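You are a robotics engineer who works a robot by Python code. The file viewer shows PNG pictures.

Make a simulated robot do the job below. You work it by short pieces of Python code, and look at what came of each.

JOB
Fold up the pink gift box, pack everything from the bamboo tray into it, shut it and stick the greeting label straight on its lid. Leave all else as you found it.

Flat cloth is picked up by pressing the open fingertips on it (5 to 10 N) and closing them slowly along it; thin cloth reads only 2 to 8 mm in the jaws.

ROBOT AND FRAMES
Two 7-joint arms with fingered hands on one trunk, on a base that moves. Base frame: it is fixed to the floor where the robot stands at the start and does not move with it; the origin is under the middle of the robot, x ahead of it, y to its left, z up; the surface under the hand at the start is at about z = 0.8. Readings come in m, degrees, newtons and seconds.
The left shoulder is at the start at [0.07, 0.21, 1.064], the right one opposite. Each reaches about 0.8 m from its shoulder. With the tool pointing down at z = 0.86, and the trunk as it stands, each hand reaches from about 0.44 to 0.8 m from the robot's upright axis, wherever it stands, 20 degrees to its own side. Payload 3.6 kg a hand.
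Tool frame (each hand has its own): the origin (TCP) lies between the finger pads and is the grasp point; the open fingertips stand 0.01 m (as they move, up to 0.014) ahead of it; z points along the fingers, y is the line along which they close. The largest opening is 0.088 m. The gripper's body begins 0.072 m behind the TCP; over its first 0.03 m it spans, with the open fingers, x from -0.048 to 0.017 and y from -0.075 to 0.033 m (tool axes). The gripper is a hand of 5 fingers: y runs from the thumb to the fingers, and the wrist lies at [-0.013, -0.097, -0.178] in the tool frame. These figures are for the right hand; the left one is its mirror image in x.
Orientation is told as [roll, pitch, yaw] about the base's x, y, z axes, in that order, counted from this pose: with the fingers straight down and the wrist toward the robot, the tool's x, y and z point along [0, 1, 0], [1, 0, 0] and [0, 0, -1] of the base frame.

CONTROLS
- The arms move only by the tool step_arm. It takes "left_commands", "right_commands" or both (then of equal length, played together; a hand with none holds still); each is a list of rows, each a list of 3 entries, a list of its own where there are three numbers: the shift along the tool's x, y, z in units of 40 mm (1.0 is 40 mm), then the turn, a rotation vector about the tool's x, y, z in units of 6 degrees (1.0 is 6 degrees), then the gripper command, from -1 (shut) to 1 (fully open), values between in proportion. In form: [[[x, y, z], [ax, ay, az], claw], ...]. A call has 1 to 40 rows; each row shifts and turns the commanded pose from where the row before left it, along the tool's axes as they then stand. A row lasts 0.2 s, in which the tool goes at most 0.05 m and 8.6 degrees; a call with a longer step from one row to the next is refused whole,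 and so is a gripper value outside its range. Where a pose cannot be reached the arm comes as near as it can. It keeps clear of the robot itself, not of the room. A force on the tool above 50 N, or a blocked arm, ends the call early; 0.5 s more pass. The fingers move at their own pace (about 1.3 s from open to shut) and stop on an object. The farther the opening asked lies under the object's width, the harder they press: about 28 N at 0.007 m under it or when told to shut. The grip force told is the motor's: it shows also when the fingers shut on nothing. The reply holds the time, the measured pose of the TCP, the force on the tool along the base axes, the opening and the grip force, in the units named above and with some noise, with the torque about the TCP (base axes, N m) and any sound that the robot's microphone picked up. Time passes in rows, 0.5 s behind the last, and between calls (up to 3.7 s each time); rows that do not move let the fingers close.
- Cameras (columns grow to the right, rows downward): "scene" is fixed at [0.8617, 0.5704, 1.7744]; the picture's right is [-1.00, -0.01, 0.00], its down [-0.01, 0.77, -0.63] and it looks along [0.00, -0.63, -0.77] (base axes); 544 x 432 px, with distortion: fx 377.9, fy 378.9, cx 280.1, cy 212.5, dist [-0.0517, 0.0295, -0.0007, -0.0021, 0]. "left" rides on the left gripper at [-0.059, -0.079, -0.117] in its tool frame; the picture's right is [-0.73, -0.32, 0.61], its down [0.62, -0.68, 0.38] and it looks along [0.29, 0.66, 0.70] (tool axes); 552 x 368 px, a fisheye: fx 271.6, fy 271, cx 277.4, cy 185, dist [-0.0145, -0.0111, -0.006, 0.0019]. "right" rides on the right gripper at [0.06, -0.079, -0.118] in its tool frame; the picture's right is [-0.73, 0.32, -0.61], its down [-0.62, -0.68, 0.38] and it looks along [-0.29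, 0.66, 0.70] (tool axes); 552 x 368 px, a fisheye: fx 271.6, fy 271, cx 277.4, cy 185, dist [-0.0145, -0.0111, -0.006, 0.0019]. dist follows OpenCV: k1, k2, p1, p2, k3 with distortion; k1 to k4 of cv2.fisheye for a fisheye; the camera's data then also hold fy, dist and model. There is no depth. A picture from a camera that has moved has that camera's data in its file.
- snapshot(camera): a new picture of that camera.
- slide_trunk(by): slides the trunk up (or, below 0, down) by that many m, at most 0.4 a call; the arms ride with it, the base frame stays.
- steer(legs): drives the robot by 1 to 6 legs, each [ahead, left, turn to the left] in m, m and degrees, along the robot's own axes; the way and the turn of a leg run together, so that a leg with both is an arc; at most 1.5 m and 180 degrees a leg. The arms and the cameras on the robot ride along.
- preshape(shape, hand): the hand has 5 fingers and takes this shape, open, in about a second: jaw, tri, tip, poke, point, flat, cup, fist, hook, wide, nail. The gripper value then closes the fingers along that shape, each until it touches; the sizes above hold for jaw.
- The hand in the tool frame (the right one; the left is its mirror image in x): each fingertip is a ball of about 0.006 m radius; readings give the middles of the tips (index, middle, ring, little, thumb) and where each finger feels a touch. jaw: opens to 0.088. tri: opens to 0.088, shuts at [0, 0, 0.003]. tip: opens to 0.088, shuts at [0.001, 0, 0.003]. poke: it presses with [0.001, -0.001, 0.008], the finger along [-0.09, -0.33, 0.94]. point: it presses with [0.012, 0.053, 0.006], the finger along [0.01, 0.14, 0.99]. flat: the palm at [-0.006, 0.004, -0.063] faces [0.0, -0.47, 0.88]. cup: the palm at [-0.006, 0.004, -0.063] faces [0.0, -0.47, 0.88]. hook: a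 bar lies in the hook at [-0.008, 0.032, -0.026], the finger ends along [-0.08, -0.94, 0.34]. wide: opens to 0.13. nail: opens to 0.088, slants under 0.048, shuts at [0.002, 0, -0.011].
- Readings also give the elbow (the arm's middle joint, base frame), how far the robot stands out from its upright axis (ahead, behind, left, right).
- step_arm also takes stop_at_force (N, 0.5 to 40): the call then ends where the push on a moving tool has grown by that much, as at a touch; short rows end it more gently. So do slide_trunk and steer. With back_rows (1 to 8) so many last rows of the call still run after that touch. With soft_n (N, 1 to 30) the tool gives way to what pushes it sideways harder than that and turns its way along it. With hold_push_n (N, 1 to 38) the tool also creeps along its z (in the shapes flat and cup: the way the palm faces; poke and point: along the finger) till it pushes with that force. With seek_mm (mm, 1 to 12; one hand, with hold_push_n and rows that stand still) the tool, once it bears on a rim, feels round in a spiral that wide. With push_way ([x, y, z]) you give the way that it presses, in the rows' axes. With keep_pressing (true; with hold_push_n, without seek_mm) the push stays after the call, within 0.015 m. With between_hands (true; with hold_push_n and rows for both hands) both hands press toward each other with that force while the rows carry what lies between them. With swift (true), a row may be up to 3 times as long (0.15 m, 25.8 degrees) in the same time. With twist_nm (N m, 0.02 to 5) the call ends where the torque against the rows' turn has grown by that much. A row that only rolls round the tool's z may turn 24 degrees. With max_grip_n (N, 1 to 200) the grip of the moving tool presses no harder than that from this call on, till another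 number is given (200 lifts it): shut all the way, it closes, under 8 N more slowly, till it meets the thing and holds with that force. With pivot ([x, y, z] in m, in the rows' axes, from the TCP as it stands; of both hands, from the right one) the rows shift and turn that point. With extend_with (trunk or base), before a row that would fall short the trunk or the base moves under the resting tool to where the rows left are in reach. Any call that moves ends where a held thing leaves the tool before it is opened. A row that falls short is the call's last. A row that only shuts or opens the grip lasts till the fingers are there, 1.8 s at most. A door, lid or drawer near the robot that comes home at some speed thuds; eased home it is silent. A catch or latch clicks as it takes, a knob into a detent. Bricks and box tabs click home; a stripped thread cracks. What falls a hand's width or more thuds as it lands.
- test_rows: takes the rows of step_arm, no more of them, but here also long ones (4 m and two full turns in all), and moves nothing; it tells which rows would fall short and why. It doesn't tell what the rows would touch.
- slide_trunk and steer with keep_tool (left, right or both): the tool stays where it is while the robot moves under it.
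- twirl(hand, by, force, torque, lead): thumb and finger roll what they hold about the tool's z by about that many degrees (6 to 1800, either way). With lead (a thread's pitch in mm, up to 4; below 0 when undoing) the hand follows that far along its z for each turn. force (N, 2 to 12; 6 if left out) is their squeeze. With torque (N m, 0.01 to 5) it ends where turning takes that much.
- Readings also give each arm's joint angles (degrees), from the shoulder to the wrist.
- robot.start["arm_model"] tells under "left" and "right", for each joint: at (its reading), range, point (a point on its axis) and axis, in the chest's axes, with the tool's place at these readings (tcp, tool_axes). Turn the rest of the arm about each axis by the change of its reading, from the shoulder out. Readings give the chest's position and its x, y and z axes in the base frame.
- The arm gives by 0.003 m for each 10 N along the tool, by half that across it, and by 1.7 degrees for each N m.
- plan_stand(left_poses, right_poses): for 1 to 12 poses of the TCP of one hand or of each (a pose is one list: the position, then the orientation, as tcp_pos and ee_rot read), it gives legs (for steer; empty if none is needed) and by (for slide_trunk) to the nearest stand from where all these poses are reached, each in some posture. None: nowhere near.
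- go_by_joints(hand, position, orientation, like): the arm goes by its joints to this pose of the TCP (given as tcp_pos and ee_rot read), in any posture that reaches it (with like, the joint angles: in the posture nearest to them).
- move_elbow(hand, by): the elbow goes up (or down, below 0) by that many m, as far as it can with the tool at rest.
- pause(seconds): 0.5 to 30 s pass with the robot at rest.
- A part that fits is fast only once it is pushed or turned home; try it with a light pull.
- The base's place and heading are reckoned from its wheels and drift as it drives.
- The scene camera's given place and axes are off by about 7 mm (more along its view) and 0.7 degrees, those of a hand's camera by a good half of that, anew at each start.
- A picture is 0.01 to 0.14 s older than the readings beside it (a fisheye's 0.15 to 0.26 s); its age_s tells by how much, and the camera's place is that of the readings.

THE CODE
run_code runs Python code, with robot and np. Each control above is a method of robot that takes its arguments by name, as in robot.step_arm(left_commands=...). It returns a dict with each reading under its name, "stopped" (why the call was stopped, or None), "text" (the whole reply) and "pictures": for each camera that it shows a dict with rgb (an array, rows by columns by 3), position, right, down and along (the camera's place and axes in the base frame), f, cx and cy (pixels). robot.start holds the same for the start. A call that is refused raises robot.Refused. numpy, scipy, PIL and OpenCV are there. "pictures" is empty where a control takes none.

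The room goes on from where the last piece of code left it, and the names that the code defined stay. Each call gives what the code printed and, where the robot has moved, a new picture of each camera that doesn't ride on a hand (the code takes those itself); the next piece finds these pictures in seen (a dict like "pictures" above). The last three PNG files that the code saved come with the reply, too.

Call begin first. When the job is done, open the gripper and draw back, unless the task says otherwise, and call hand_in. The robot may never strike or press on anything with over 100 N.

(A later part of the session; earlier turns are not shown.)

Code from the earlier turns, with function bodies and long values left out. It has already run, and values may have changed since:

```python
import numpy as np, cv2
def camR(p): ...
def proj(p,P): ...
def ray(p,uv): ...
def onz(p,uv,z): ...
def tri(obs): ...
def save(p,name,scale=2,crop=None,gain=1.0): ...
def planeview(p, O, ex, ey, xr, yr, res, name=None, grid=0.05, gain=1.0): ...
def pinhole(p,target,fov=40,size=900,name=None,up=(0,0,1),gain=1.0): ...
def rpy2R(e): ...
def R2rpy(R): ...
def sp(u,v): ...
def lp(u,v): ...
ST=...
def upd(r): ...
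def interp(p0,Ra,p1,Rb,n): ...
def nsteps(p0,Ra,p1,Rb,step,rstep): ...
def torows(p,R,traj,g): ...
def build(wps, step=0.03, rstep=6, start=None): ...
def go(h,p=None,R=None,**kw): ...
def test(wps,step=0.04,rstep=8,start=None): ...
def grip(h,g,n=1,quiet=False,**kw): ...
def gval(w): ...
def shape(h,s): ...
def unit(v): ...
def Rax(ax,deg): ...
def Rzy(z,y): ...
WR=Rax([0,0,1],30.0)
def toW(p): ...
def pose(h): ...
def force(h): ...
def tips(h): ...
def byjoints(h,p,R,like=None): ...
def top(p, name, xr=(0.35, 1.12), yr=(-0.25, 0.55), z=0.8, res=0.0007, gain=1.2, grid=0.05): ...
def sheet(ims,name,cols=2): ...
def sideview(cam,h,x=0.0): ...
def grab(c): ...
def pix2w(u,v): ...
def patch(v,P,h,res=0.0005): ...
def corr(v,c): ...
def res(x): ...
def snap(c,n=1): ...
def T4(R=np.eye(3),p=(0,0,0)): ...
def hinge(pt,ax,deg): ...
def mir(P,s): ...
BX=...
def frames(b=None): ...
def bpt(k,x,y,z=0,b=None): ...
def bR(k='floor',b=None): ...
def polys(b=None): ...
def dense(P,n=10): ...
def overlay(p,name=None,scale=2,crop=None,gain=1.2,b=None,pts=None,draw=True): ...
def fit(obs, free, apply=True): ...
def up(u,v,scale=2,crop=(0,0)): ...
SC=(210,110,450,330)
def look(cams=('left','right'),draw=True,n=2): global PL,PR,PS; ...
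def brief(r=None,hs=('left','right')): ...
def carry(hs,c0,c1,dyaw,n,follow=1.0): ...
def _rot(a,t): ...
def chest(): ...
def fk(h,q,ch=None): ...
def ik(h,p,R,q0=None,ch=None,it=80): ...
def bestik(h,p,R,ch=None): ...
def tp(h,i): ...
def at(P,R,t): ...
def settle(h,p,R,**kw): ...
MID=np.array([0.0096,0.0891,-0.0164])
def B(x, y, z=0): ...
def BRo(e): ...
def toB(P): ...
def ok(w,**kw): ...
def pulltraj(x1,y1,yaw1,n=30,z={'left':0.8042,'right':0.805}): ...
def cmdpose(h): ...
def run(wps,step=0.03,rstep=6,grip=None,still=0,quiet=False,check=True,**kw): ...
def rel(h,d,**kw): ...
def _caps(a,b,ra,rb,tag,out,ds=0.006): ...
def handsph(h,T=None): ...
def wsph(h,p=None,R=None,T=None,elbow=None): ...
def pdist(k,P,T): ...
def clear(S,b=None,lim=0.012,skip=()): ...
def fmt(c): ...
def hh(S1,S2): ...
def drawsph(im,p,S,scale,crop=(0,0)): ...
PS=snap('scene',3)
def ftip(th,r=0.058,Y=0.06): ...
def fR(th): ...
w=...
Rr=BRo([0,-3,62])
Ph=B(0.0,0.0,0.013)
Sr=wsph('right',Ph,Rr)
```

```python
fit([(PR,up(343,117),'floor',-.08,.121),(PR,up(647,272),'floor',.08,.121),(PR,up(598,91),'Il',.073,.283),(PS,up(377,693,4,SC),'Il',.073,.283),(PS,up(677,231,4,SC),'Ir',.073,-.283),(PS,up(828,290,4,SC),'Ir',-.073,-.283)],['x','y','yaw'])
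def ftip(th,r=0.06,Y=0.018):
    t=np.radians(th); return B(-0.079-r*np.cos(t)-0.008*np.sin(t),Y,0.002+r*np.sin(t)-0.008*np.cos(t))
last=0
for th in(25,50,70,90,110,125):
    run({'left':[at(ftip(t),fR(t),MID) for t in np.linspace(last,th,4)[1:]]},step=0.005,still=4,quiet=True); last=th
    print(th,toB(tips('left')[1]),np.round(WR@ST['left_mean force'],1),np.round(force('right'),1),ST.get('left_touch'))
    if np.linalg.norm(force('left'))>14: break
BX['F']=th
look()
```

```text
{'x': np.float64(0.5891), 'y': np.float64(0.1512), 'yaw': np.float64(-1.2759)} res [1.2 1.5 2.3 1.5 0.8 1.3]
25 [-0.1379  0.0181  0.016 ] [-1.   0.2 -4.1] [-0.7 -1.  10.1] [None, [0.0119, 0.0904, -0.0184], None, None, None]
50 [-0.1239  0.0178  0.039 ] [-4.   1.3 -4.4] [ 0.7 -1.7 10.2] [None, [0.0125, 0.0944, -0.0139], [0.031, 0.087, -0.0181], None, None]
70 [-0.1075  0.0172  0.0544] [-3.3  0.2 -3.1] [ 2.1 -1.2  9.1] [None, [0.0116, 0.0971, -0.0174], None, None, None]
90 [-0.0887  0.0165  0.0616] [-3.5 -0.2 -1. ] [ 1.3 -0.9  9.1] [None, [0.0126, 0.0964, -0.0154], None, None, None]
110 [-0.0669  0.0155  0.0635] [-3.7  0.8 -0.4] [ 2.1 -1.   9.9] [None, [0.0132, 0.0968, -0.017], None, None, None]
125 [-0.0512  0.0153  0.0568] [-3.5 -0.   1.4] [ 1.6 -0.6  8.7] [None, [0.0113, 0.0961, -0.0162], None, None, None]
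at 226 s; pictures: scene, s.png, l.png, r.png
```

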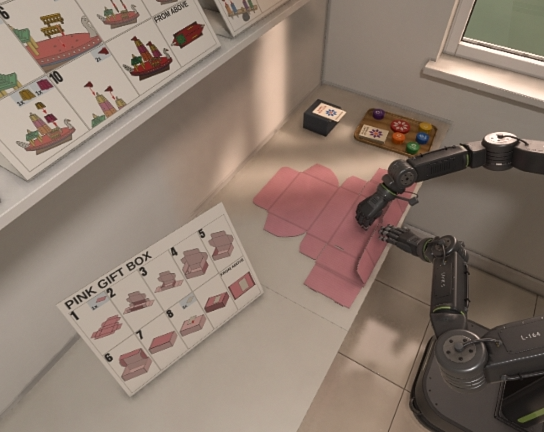

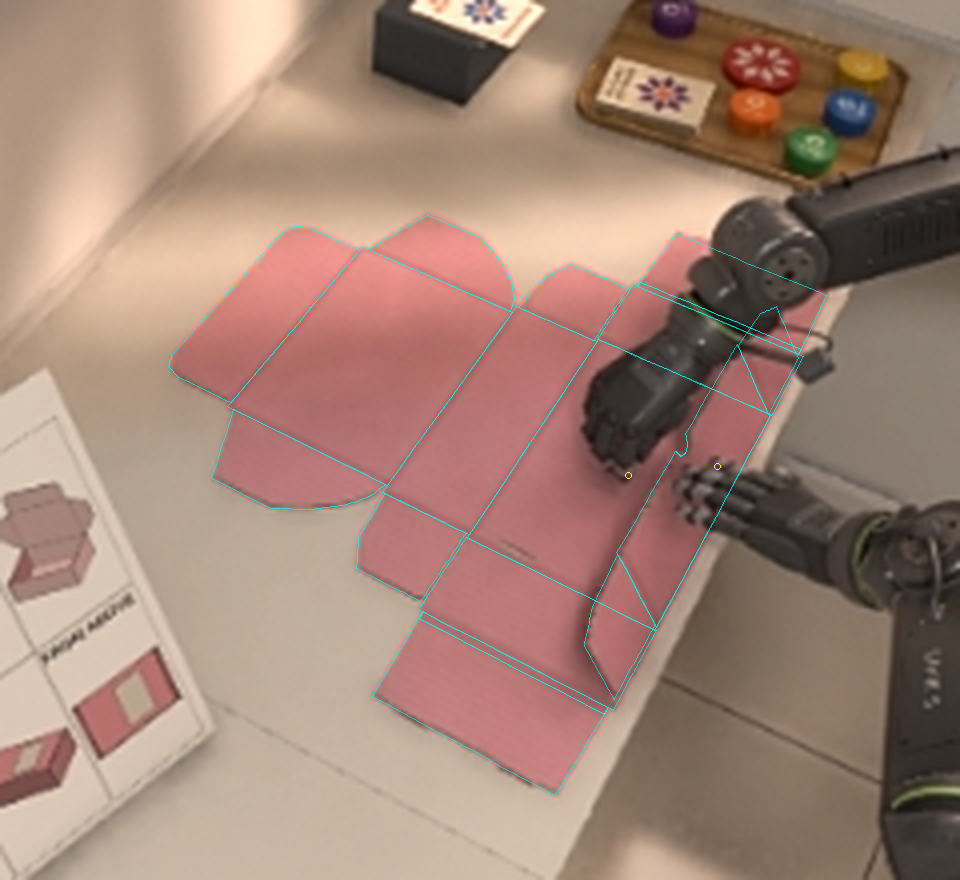

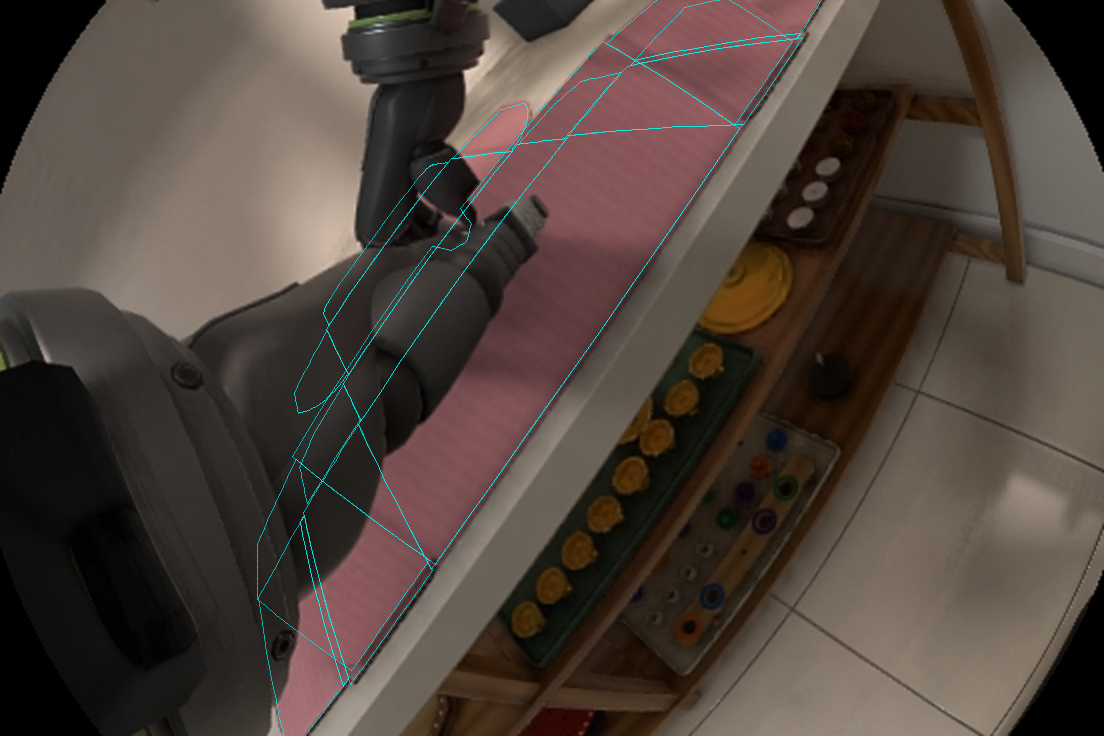

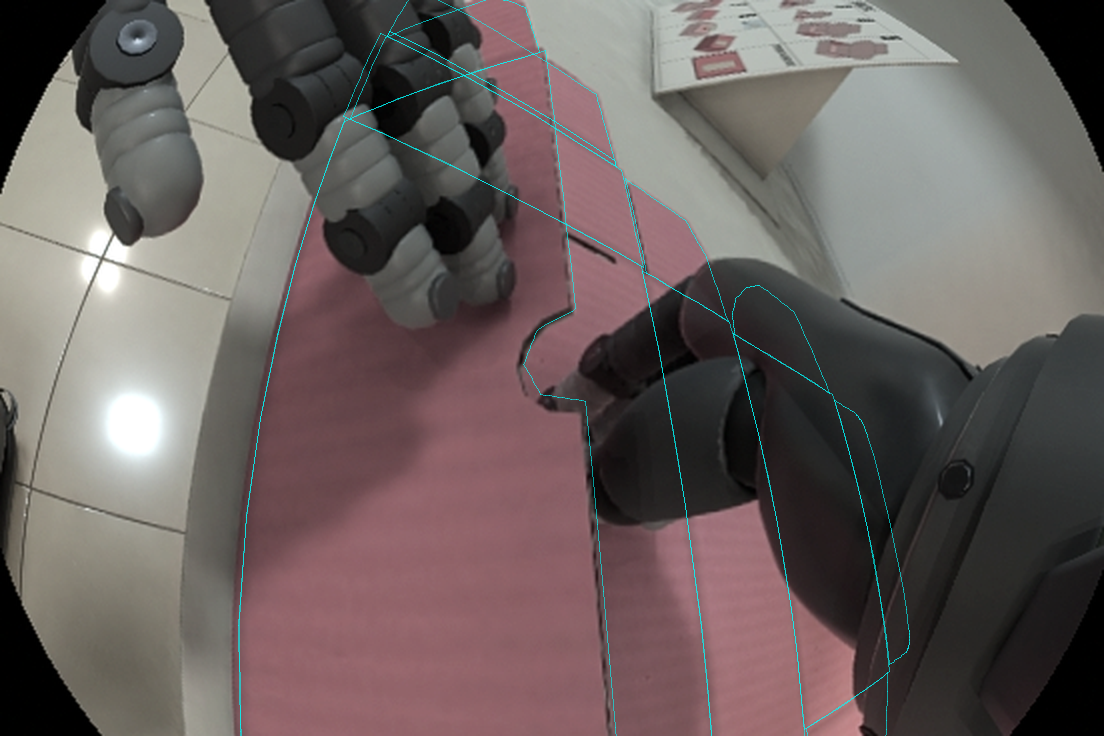

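```python
run({'left':[at(ftip(t),fR(max(t,90)),MID) for t in (110,95,80,65)]+[at(ftip(65)+[-0.02,0,0.01],fR(90),MID)]},step=0.006,still=3)
BX['F']=95
look()
PR1=PR
upd(robot.pause(seconds=10)); PR2=snap('right'); print(np.abs(PR1['rgb'].astype(float)-PR2['rgb']).mean())
sheet([overlay(PR1,None,2),overlay(PR2,None,2)],'r.png',1)
```

```text
L [0.3814 0.1968 0.8214] [ -0.4 -15.9 -24.9] F [-0.5  0.1  0.2] gap 0.0001 gf 0.0 elb [0.23 0.56 1.  ]
  * left_mean force: [-0.16, 0.22, -0.08]
3.710581416719177
at 240 s; pictures: scene, s.png, l.png, r.png
```

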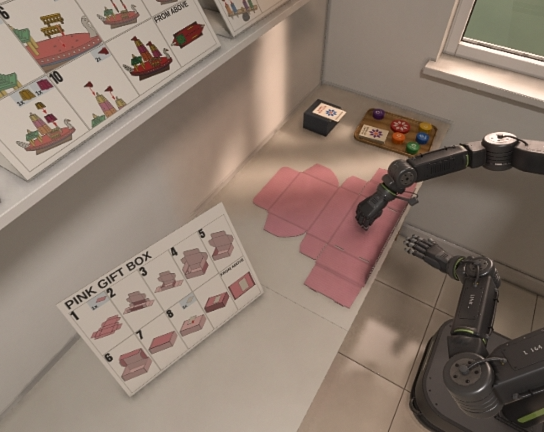

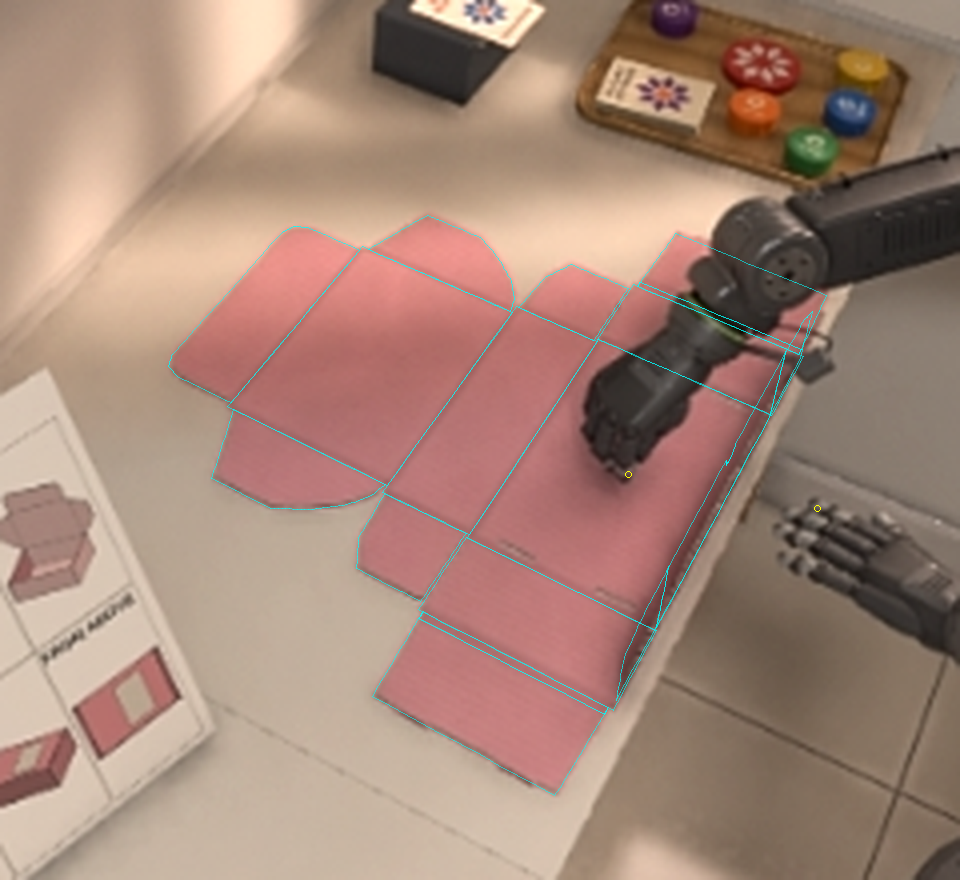

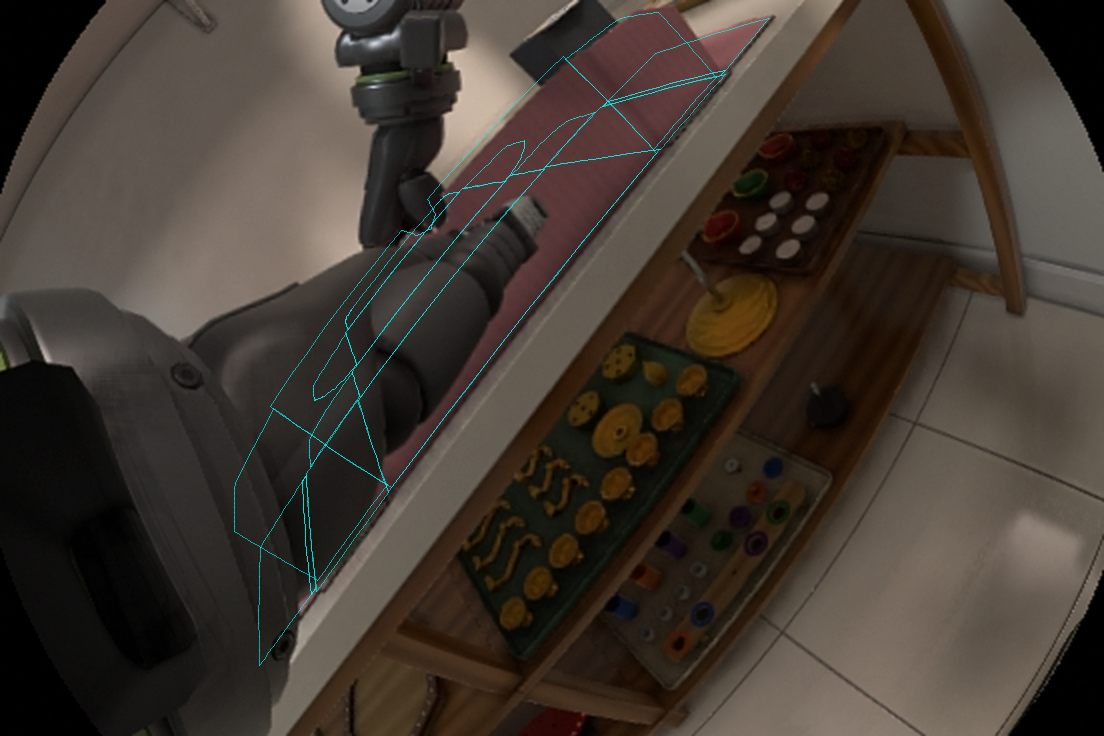

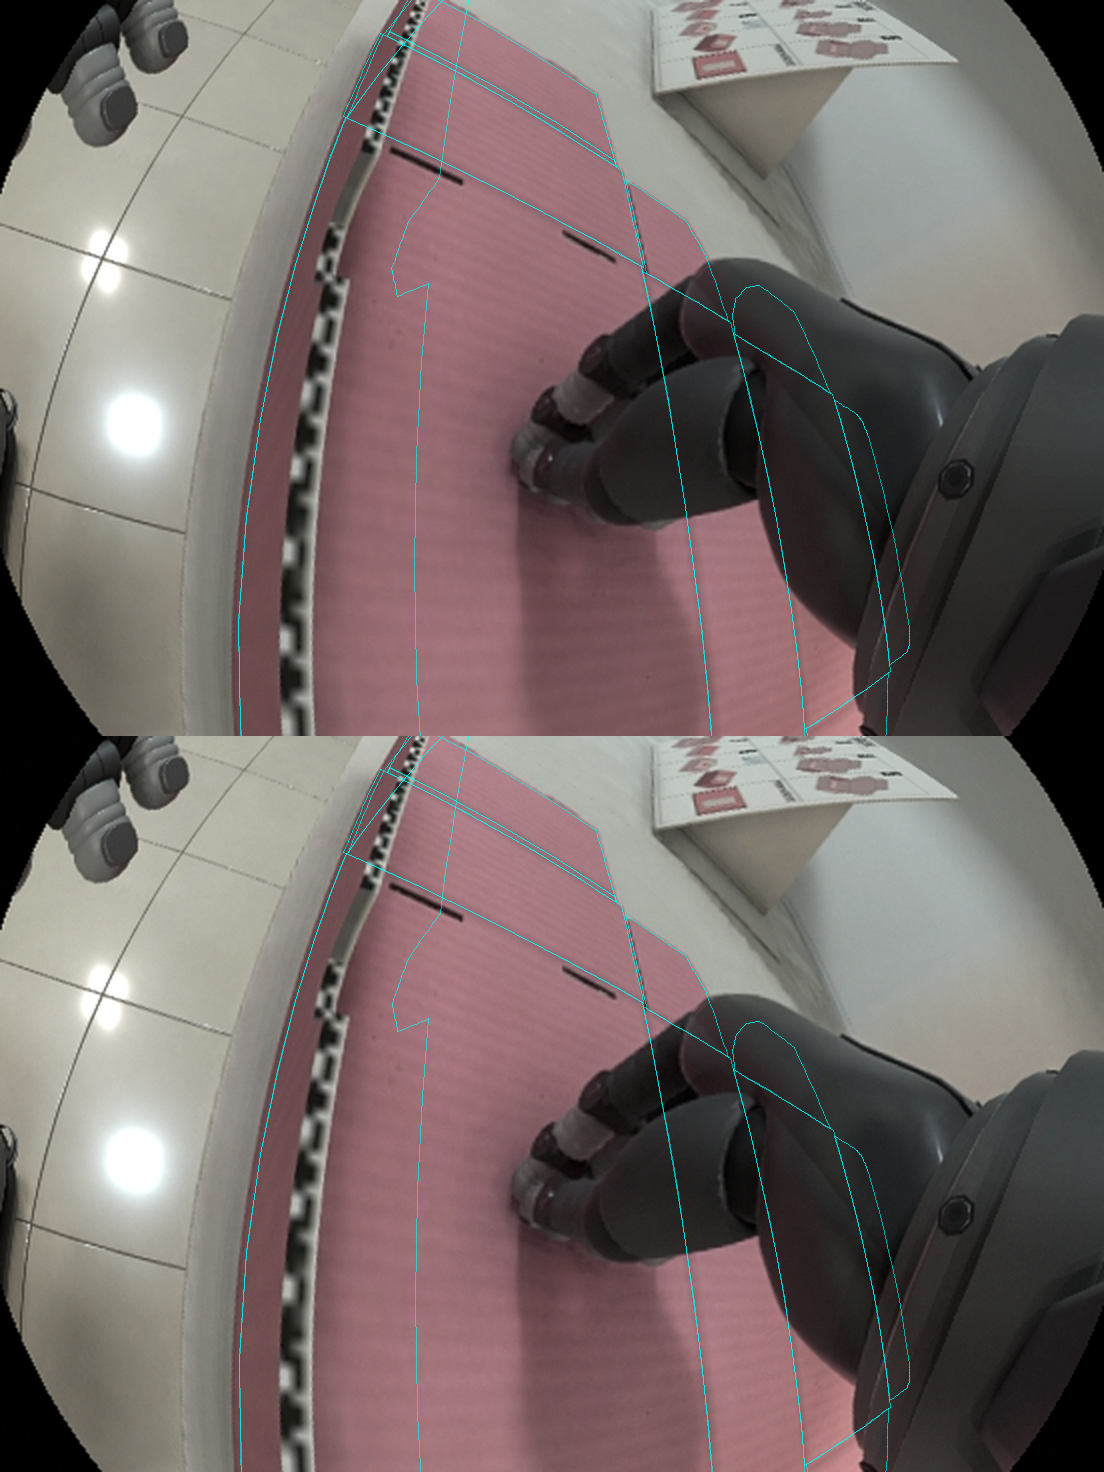

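```python
fit([(PR,up(333,280),'F',-.157,-.01),(PR,up(373,150),'F',-.157,.01)],['F'])
Ph=B(0.018,0.0,0.013); Rr=BRo([0,-3,65])
rel('right',[0,0,0.012],step=0.01,quiet=True)
run({'right':[(Ph+[0,0,0.008],Rr),(Ph+[0,0,0.004],Rr)]},still=1,quiet=True)
go('right',still=8,hold_push_n=10)
def fR(th): return BRo([0,np.interp(th,[0,60,130],[-34,-22,-6]),-24])
last=70; go('left',*at(ftip(70,Y=0.03),fR(80),MID),quiet=True)
for th in(95,110,125,134):
    run({'left':[at(ftip(t,Y=0.03),fR(t),MID) for t in np.linspace(last,th,4)[1:]]},step=0.005,still=6,quiet=True); last=th
    print(th,toB(tips('left')[1]),np.round(WR@ST['left_mean force'],1),np.round(force('right'),1))
PRa=snap('right')
run({'left':[at(ftip(t,Y=0.03),fR(max(t,90)),MID) for t in (120,105,90,75)]+[at(ftip(75)+[-0.02,0,0.01],fR(90),MID)]},step=0.006,still=3)
PR=snap('right')
sheet([overlay(PRa,None,2,b=dict(BX,F=134)),overlay(PR,None,2,b=dict(BX,F=90))],'r.png',1)
```

```text
{'F': np.float64(86.7837)} res [15.7  1.9]
  R [0.6078 0.1519 0.8119] [ 0.1 -3.2 63.4] F [ 1.3  0.  10.2] gap 0.0 gf 9.5 elb [ 0.33 -0.1   1.04]
  * right_mean force: [0.37, -0.92, 7.95]
95 [-0.0824  0.0304  0.0623] [-1.   0.1 -0. ] [ 0.8 -0.9  9.4]
110 [-0.0624  0.0299  0.0712] [-1.9  0.3  0.2] [ 1.6 -0.9  9.2]
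125 [-0.0532  0.0298  0.0548] [-1.9  0.2  2.7] [ 1.4  0.4 10.1]
134 [-0.0437  0.0273  0.0495] [-3.5  0.1  0.8] [1.5 0.3 9.6]
  L [0.3889 0.196  0.83  ] [ -0.3 -14.8 -25.3] F [-0.2  0.5 -0.3] gap 0.0001 gf 0.0 elb [0.23 0.56 1.  ]
  * left_mean force: [-0.08, 0.1, -0.03]
at 262 s; pictures: scene, r.png
```

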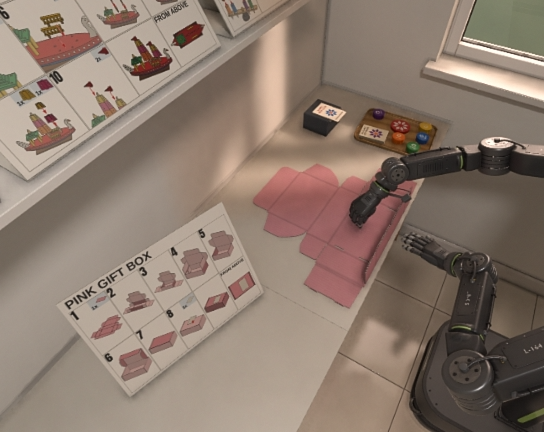

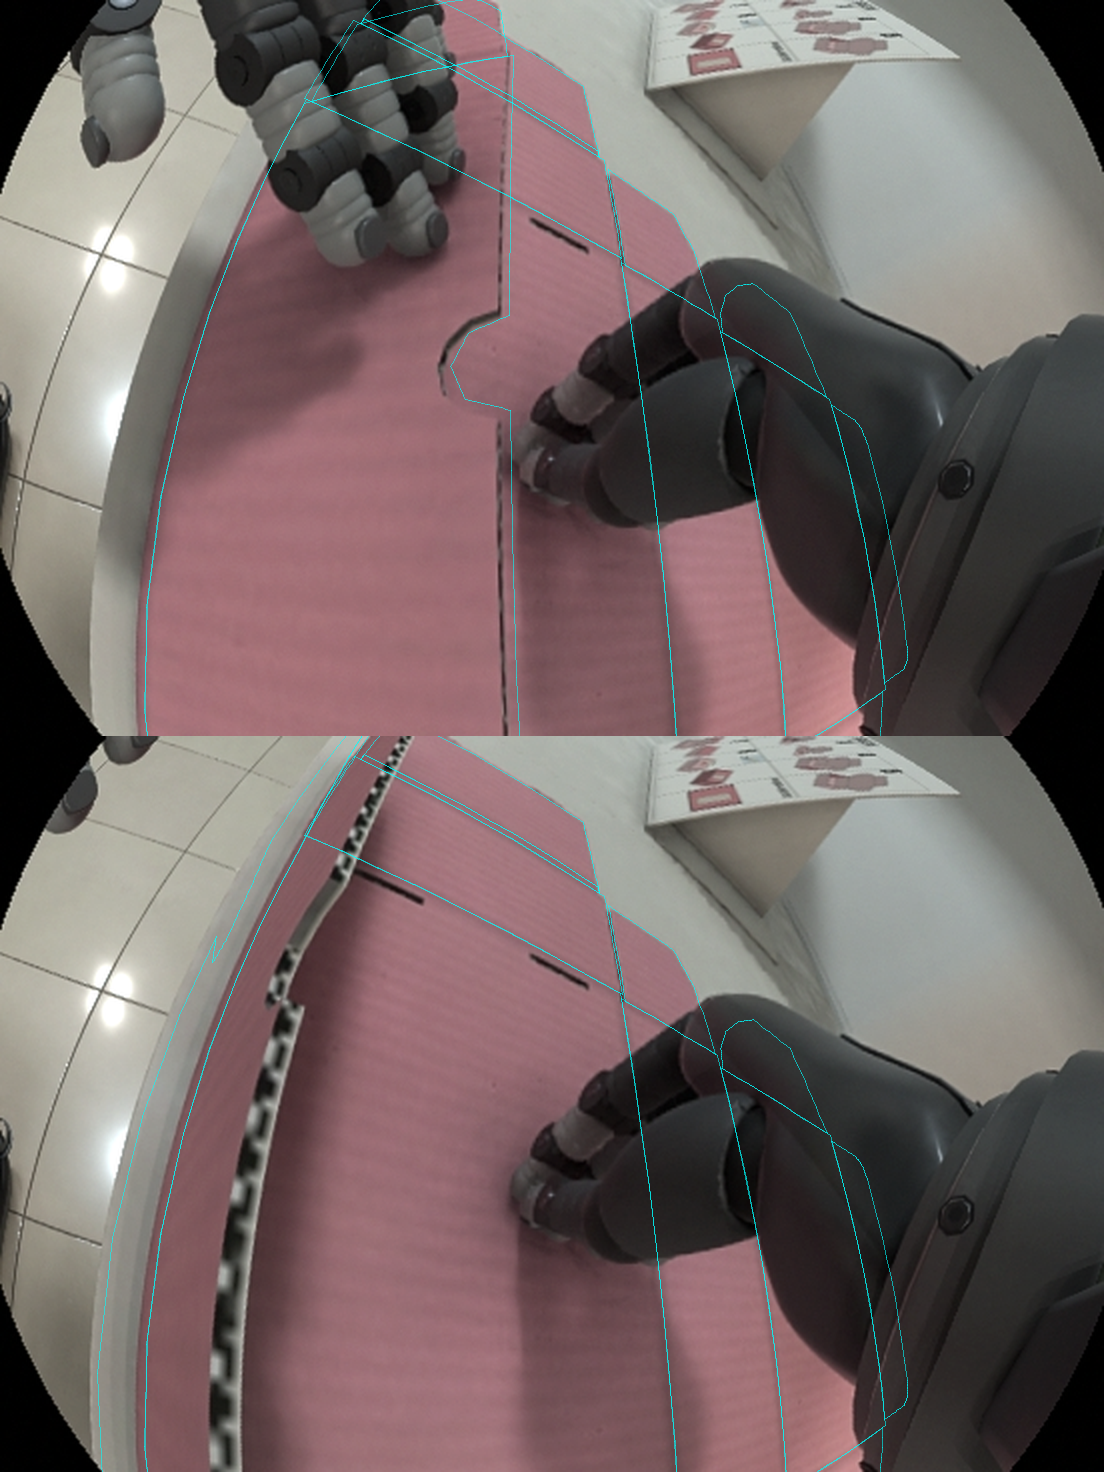

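```python
fit([(PRa,up(503,316),'F',-.157,.01),(PRa,up(501,421),'F',-.157,-.01)],['F'],apply=False)
fit([(PR,up(343,878-736),'F',-.157,.01),(PR,up(289,1006-736),'F',-.157,-.01)],['F'])
look(('left',))
```

```text
{'F': np.float64(134.5253)} res [3.8 6.7]
{'F': np.float64(98.4871)} res [ 2.7 17.1]
at 262 s; pictures: s.png, l.png
```

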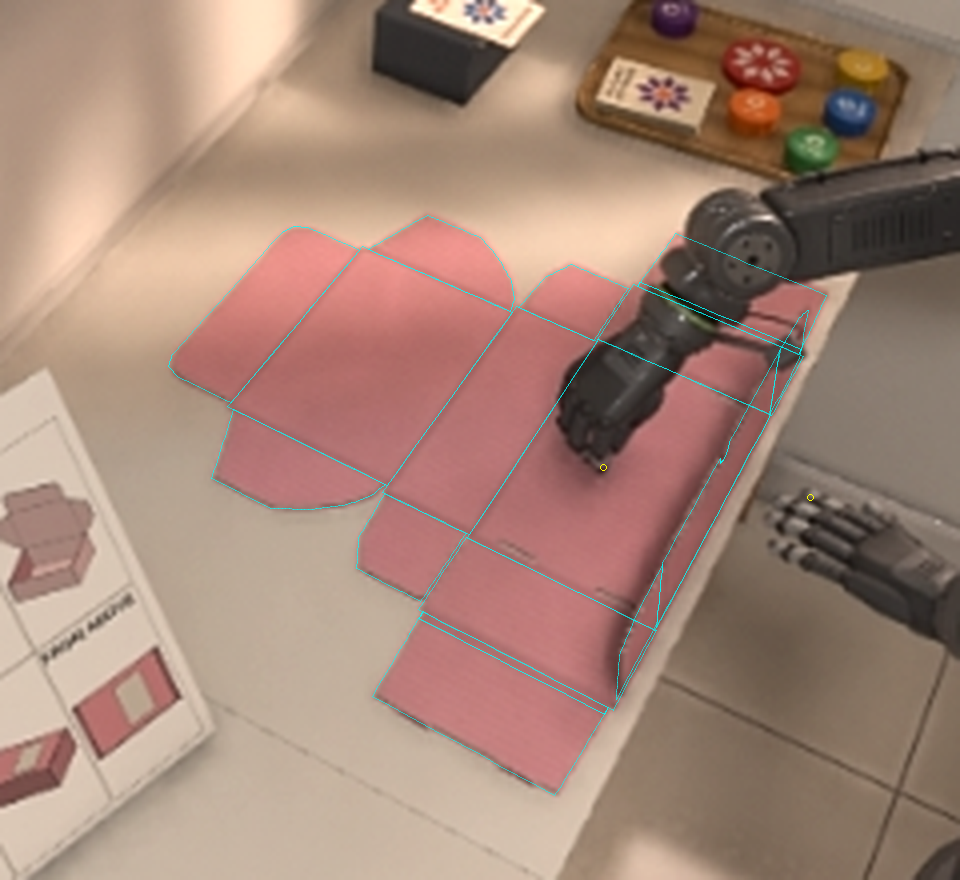

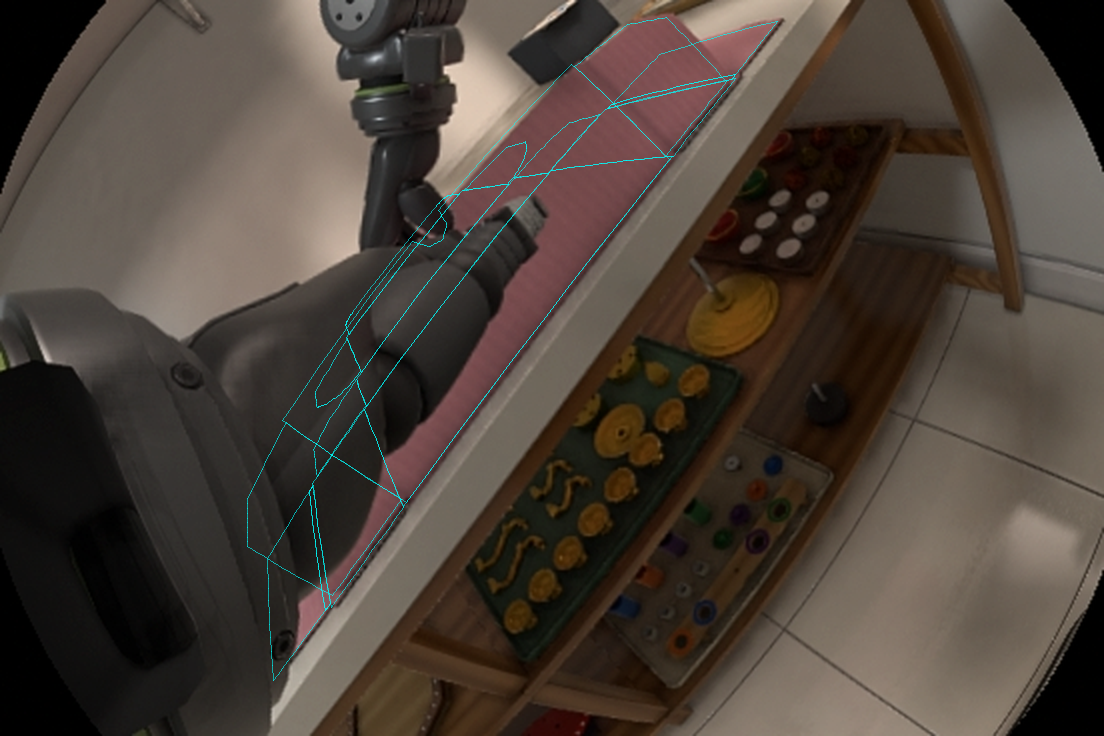

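```python
run({'left':[at(B(-0.14,0.08,0.13),rpy2R([0,-15,-20]),MID),(B(-0.11,0.09,0.14),rpy2R([0,-10,-8]))]})
shape('left','jaw'); upd(robot.pause(seconds=0.5))
JM=tp('left',1); print(JM)
Rl=BRo([0,-4,0])
def fin(th,r=0.060,Y=0.085):
    t=np.radians(th); return B(-0.079-r*np.cos(t)+0.008*np.sin(t),Y,0.002+r*np.sin(t)+0.008*np.cos(t))
Sr=wsph('right')
for th in(98,80,60,52):
    Sl=wsph('left',*at(fin(th),Rl,JM)); print(th,fmt(clear(Sl,dict(BX,F=th))),hh(Sl,Sr))
p0=fin(98)+[0.018,0,0]
print(fmt(clear(wsph('left',*at(p0,Rl,JM)))),hh(wsph('left',*at(p0,Rl,JM)),Sr))
print(ok({'left':[at(p0+[0,0,0.05],Rl,JM),at(p0,Rl,JM),at(fin(55),Rl,JM)]}))
```

```text
L [0.4794 0.2417 0.9382] [-0.2 -9.9 -7.9] F [-0.7 -0.  -0.7] gap 0.0001 gf 0.2 elb [0.28 0.55 1.1 ]
[0.0092 0.0503 0.004 ]
98 F/little:-5 F/index:-5 F/ring:-3 F/middle:-1 Fl/little:3 index-palm:82
80 F/index:1 F/little:1 F/middle:1 F/ring:3 Fl/little:6 index-palm:98
60 F/middle:1 F/index:2 F/ring:4 F/little:8 Fl/little:10 index-camera:108
52 F/middle:1 F/index:2 F/ring:5 F/little:10 index-camera:111
F/little:10 F/index:11 index-palm:68
True
at 265 s; pictures: scene
```

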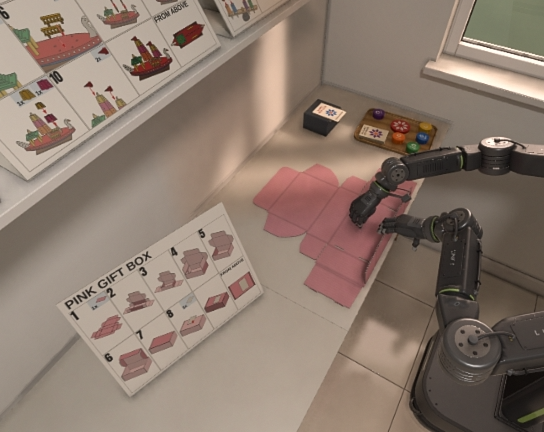

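```python
run({'left':[at(p0+[0,0,0.05],Rl,JM),at(p0,Rl,JM)]},step=0.015)
for th in(85,72,60):
    go('left',*at(fin(th),Rl,JM),step=0.005,still=6,quiet=True); print(th,toB(tips('left')[1]),np.round(WR@ST['left_mean force'],1),ST.get('left_touch'))
run({'left':[at(fin(80),Rl,JM),at(p0,Rl,JM)]},step=0.006,still=3)
BX['F']=92; look()
```

```text
L [0.4956 0.2304 0.8608] [ 0.1 -3.9 -1.3] F [ 0.   0.7 -0.5] gap 0.0881 gf 0.1 elb [0.31 0.51 1.11]
85 [-0.0759  0.0856  0.0628] [ 0.8  0.  -0. ] [None, [0.011, 0.0928, -0.0134], None, None, None]
72 [-0.0902  0.0857  0.062 ] [ 1.  -0.2  0.2] [[-0.0056, 0.0377, -0.0101], None, None, None, None]
60 [-0.1032  0.0836  0.0575] [1.9 0.5 0.1] [[-0.0052, 0.0377, 0.0058], None, None, None, None]
  L [0.4957 0.2306 0.8605] [ 0.  -3.9 -1.2] F [ 1.  -0.2 -0.2] gap 0.0878 gf 0.1 elb [0.31 0.51 1.15]
  * left_mean force: [0.21, -0.13, -0.07]
at 277 s; pictures: scene, s.png, l.png, r.png
```

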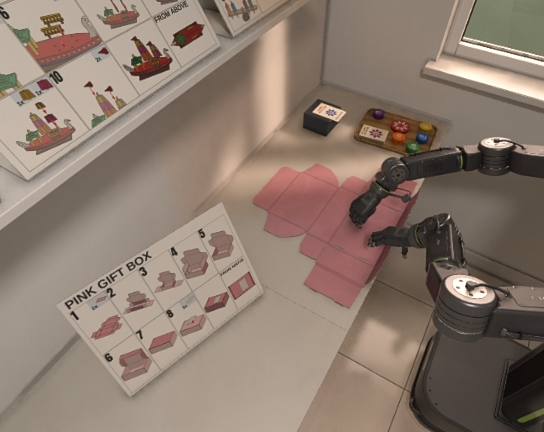

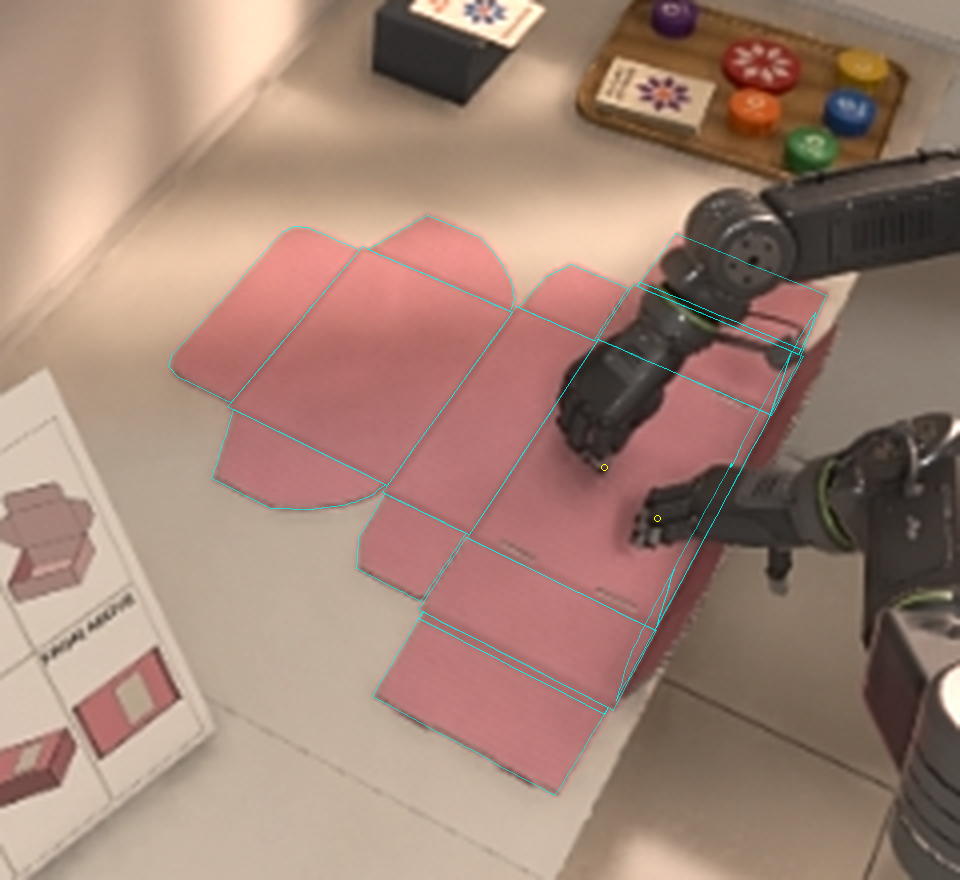

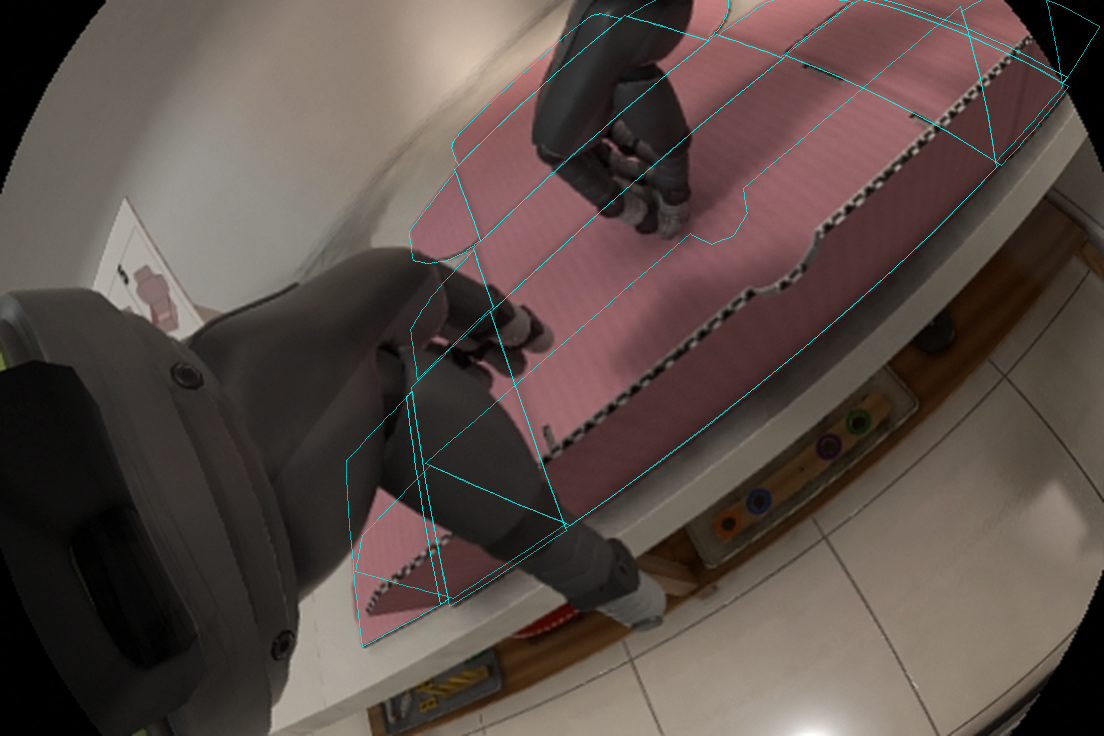

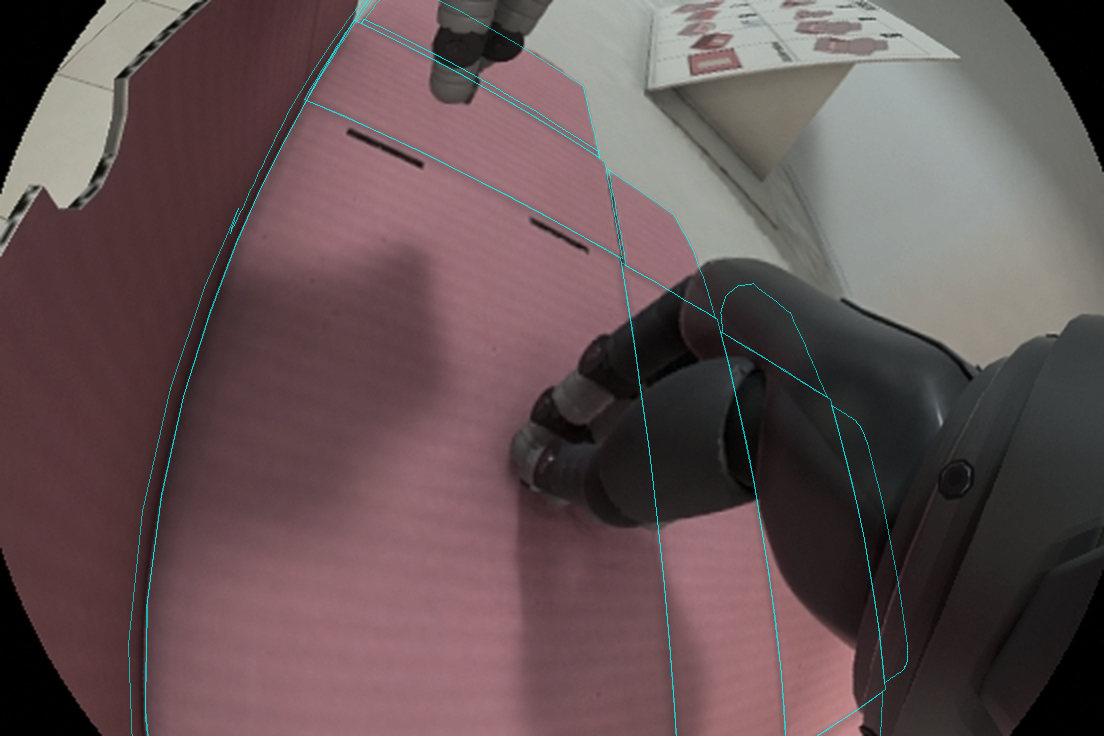

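```python
fit([(PL,up(755,289),'F',-.157,.01),(PL,up(820,232),'F',-.157,-.01)],['F'])
TH=tp('left',4); print(TH)
def fo(th,r=0.06,Y=0.085):
    t=np.radians(th); return B(-0.079-r*np.cos(t)-0.008*np.sin(t),Y,0.002+r*np.sin(t)-0.008*np.cos(t))
Sl=wsph('left',*at(fo(92),Rl,TH)); print(fmt(clear(Sl,dict(BX,F=92))),hh(Sl,wsph('right')))
Sl=wsph('left',*at(fo(62),Rl,TH)); print(fmt(clear(Sl,dict(BX,F=62))),hh(Sl,wsph('right')))
```

```text
{'F': np.float64(72.0133)} res [5.3 9.6]
[-0.0002 -0.0509  0.001 ]
F/thumb:1 index-index:45
F/thumb:-4 index-index:54
at 277 s; pictures: none, as the robot has not moved
```

```python
def fitF(guess):
    BX['F']=guess
run({'left':[at(fo(60)+[-0.01,0,0.01],Rl,TH),at(fo(75),Rl,TH),at(fo(85),Rl,TH),at(fo(95),Rl,TH)]},step=0.006,still=6); print(ST.get('left_touch'))
PRa=snap('right')
run({'left':[at(fo(80),Rl,TH),at(p0,Rl,JM)]},step=0.006,still=3)
PR=snap('right'); PL=snap('left')
sheet([overlay(PRa,None,2,b=dict(BX,F=95)),overlay(PR,None,2,b=dict(BX,F=85))],'r.png',1)
```

```text
L [0.5618 0.2377 0.8655] [ 0.  -3.9 -1.2] F [-1.9  0.5 -0.1] gap 0.0795 gf 0.0 elb [0.32 0.49 1.15]
  * left_mean force: [-1.09, 0.72, -0.32]
  * left_touch: [-, -, -, -, [0.0009, -0.0409, 0.0023]]
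[None, None, None, None, [0.0009, -0.0409, 0.0023]]
  L [0.4966 0.2304 0.8608] [ 0.  -3.9 -1.2] F [-0.7 -0.2  0.2] gap 0.0877 gf 0.0 elb [0.32 0.51 1.15]
  * left_mean force: [-0.17, 0.26, -0.18]
at 285 s; pictures: scene, r.png
```

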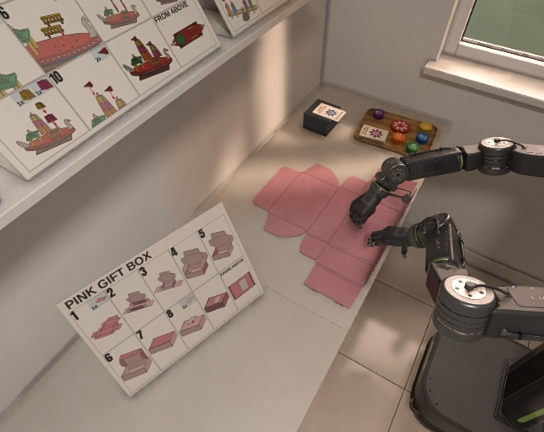

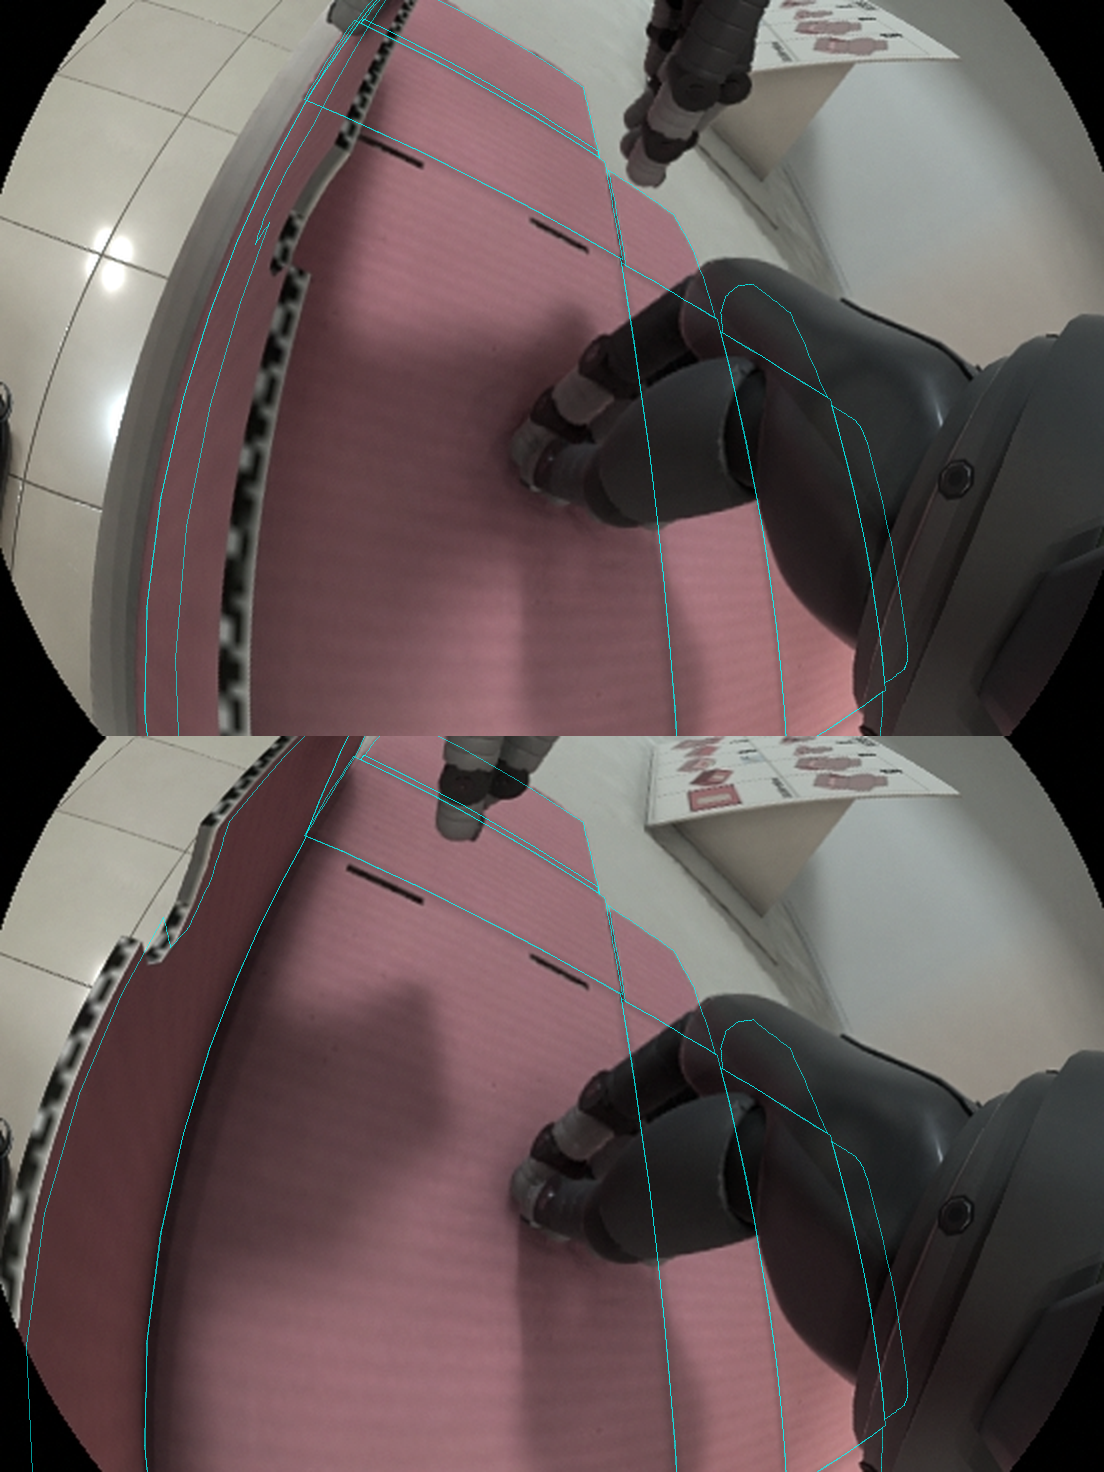

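```python
run({'left':[at(fo(80),Rl,TH),at(fo(95),Rl,TH),at(fo(105),Rl,TH)]},step=0.006,still=6)
PRa=snap('right')
run({'left':[at(fo(85),Rl,TH),at(p0,Rl,JM)]},step=0.006,still=3)
PR=snap('right'); PL=snap('left')
sheet([overlay(PRa,None,2,b=dict(BX,F=109)),overlay(PR,None,2,b=dict(BX,F=89))],'r.png',1)
```

```text
L [0.5701 0.2361 0.8667] [ 0.  -3.9 -1.2] F [-0.7 -0.  -0.6] gap 0.0832 gf 0.1 elb [0.32 0.49 1.15]
  * left_mean force: [-1.3, 0.67, -0.29]
  * left_touch: [-, -, -, -, [-0.0004, -0.0433, 0.0007]]
  L [0.4952 0.23   0.8609] [ 0.  -3.9 -1.2] F [ 0.4 -0.2 -0.7] gap 0.0875 gf 0.0 elb [0.32 0.5  1.15]
  * left_mean force: [-0.2, -0.15, 0.11]
at 292 s; pictures: scene, r.png
```

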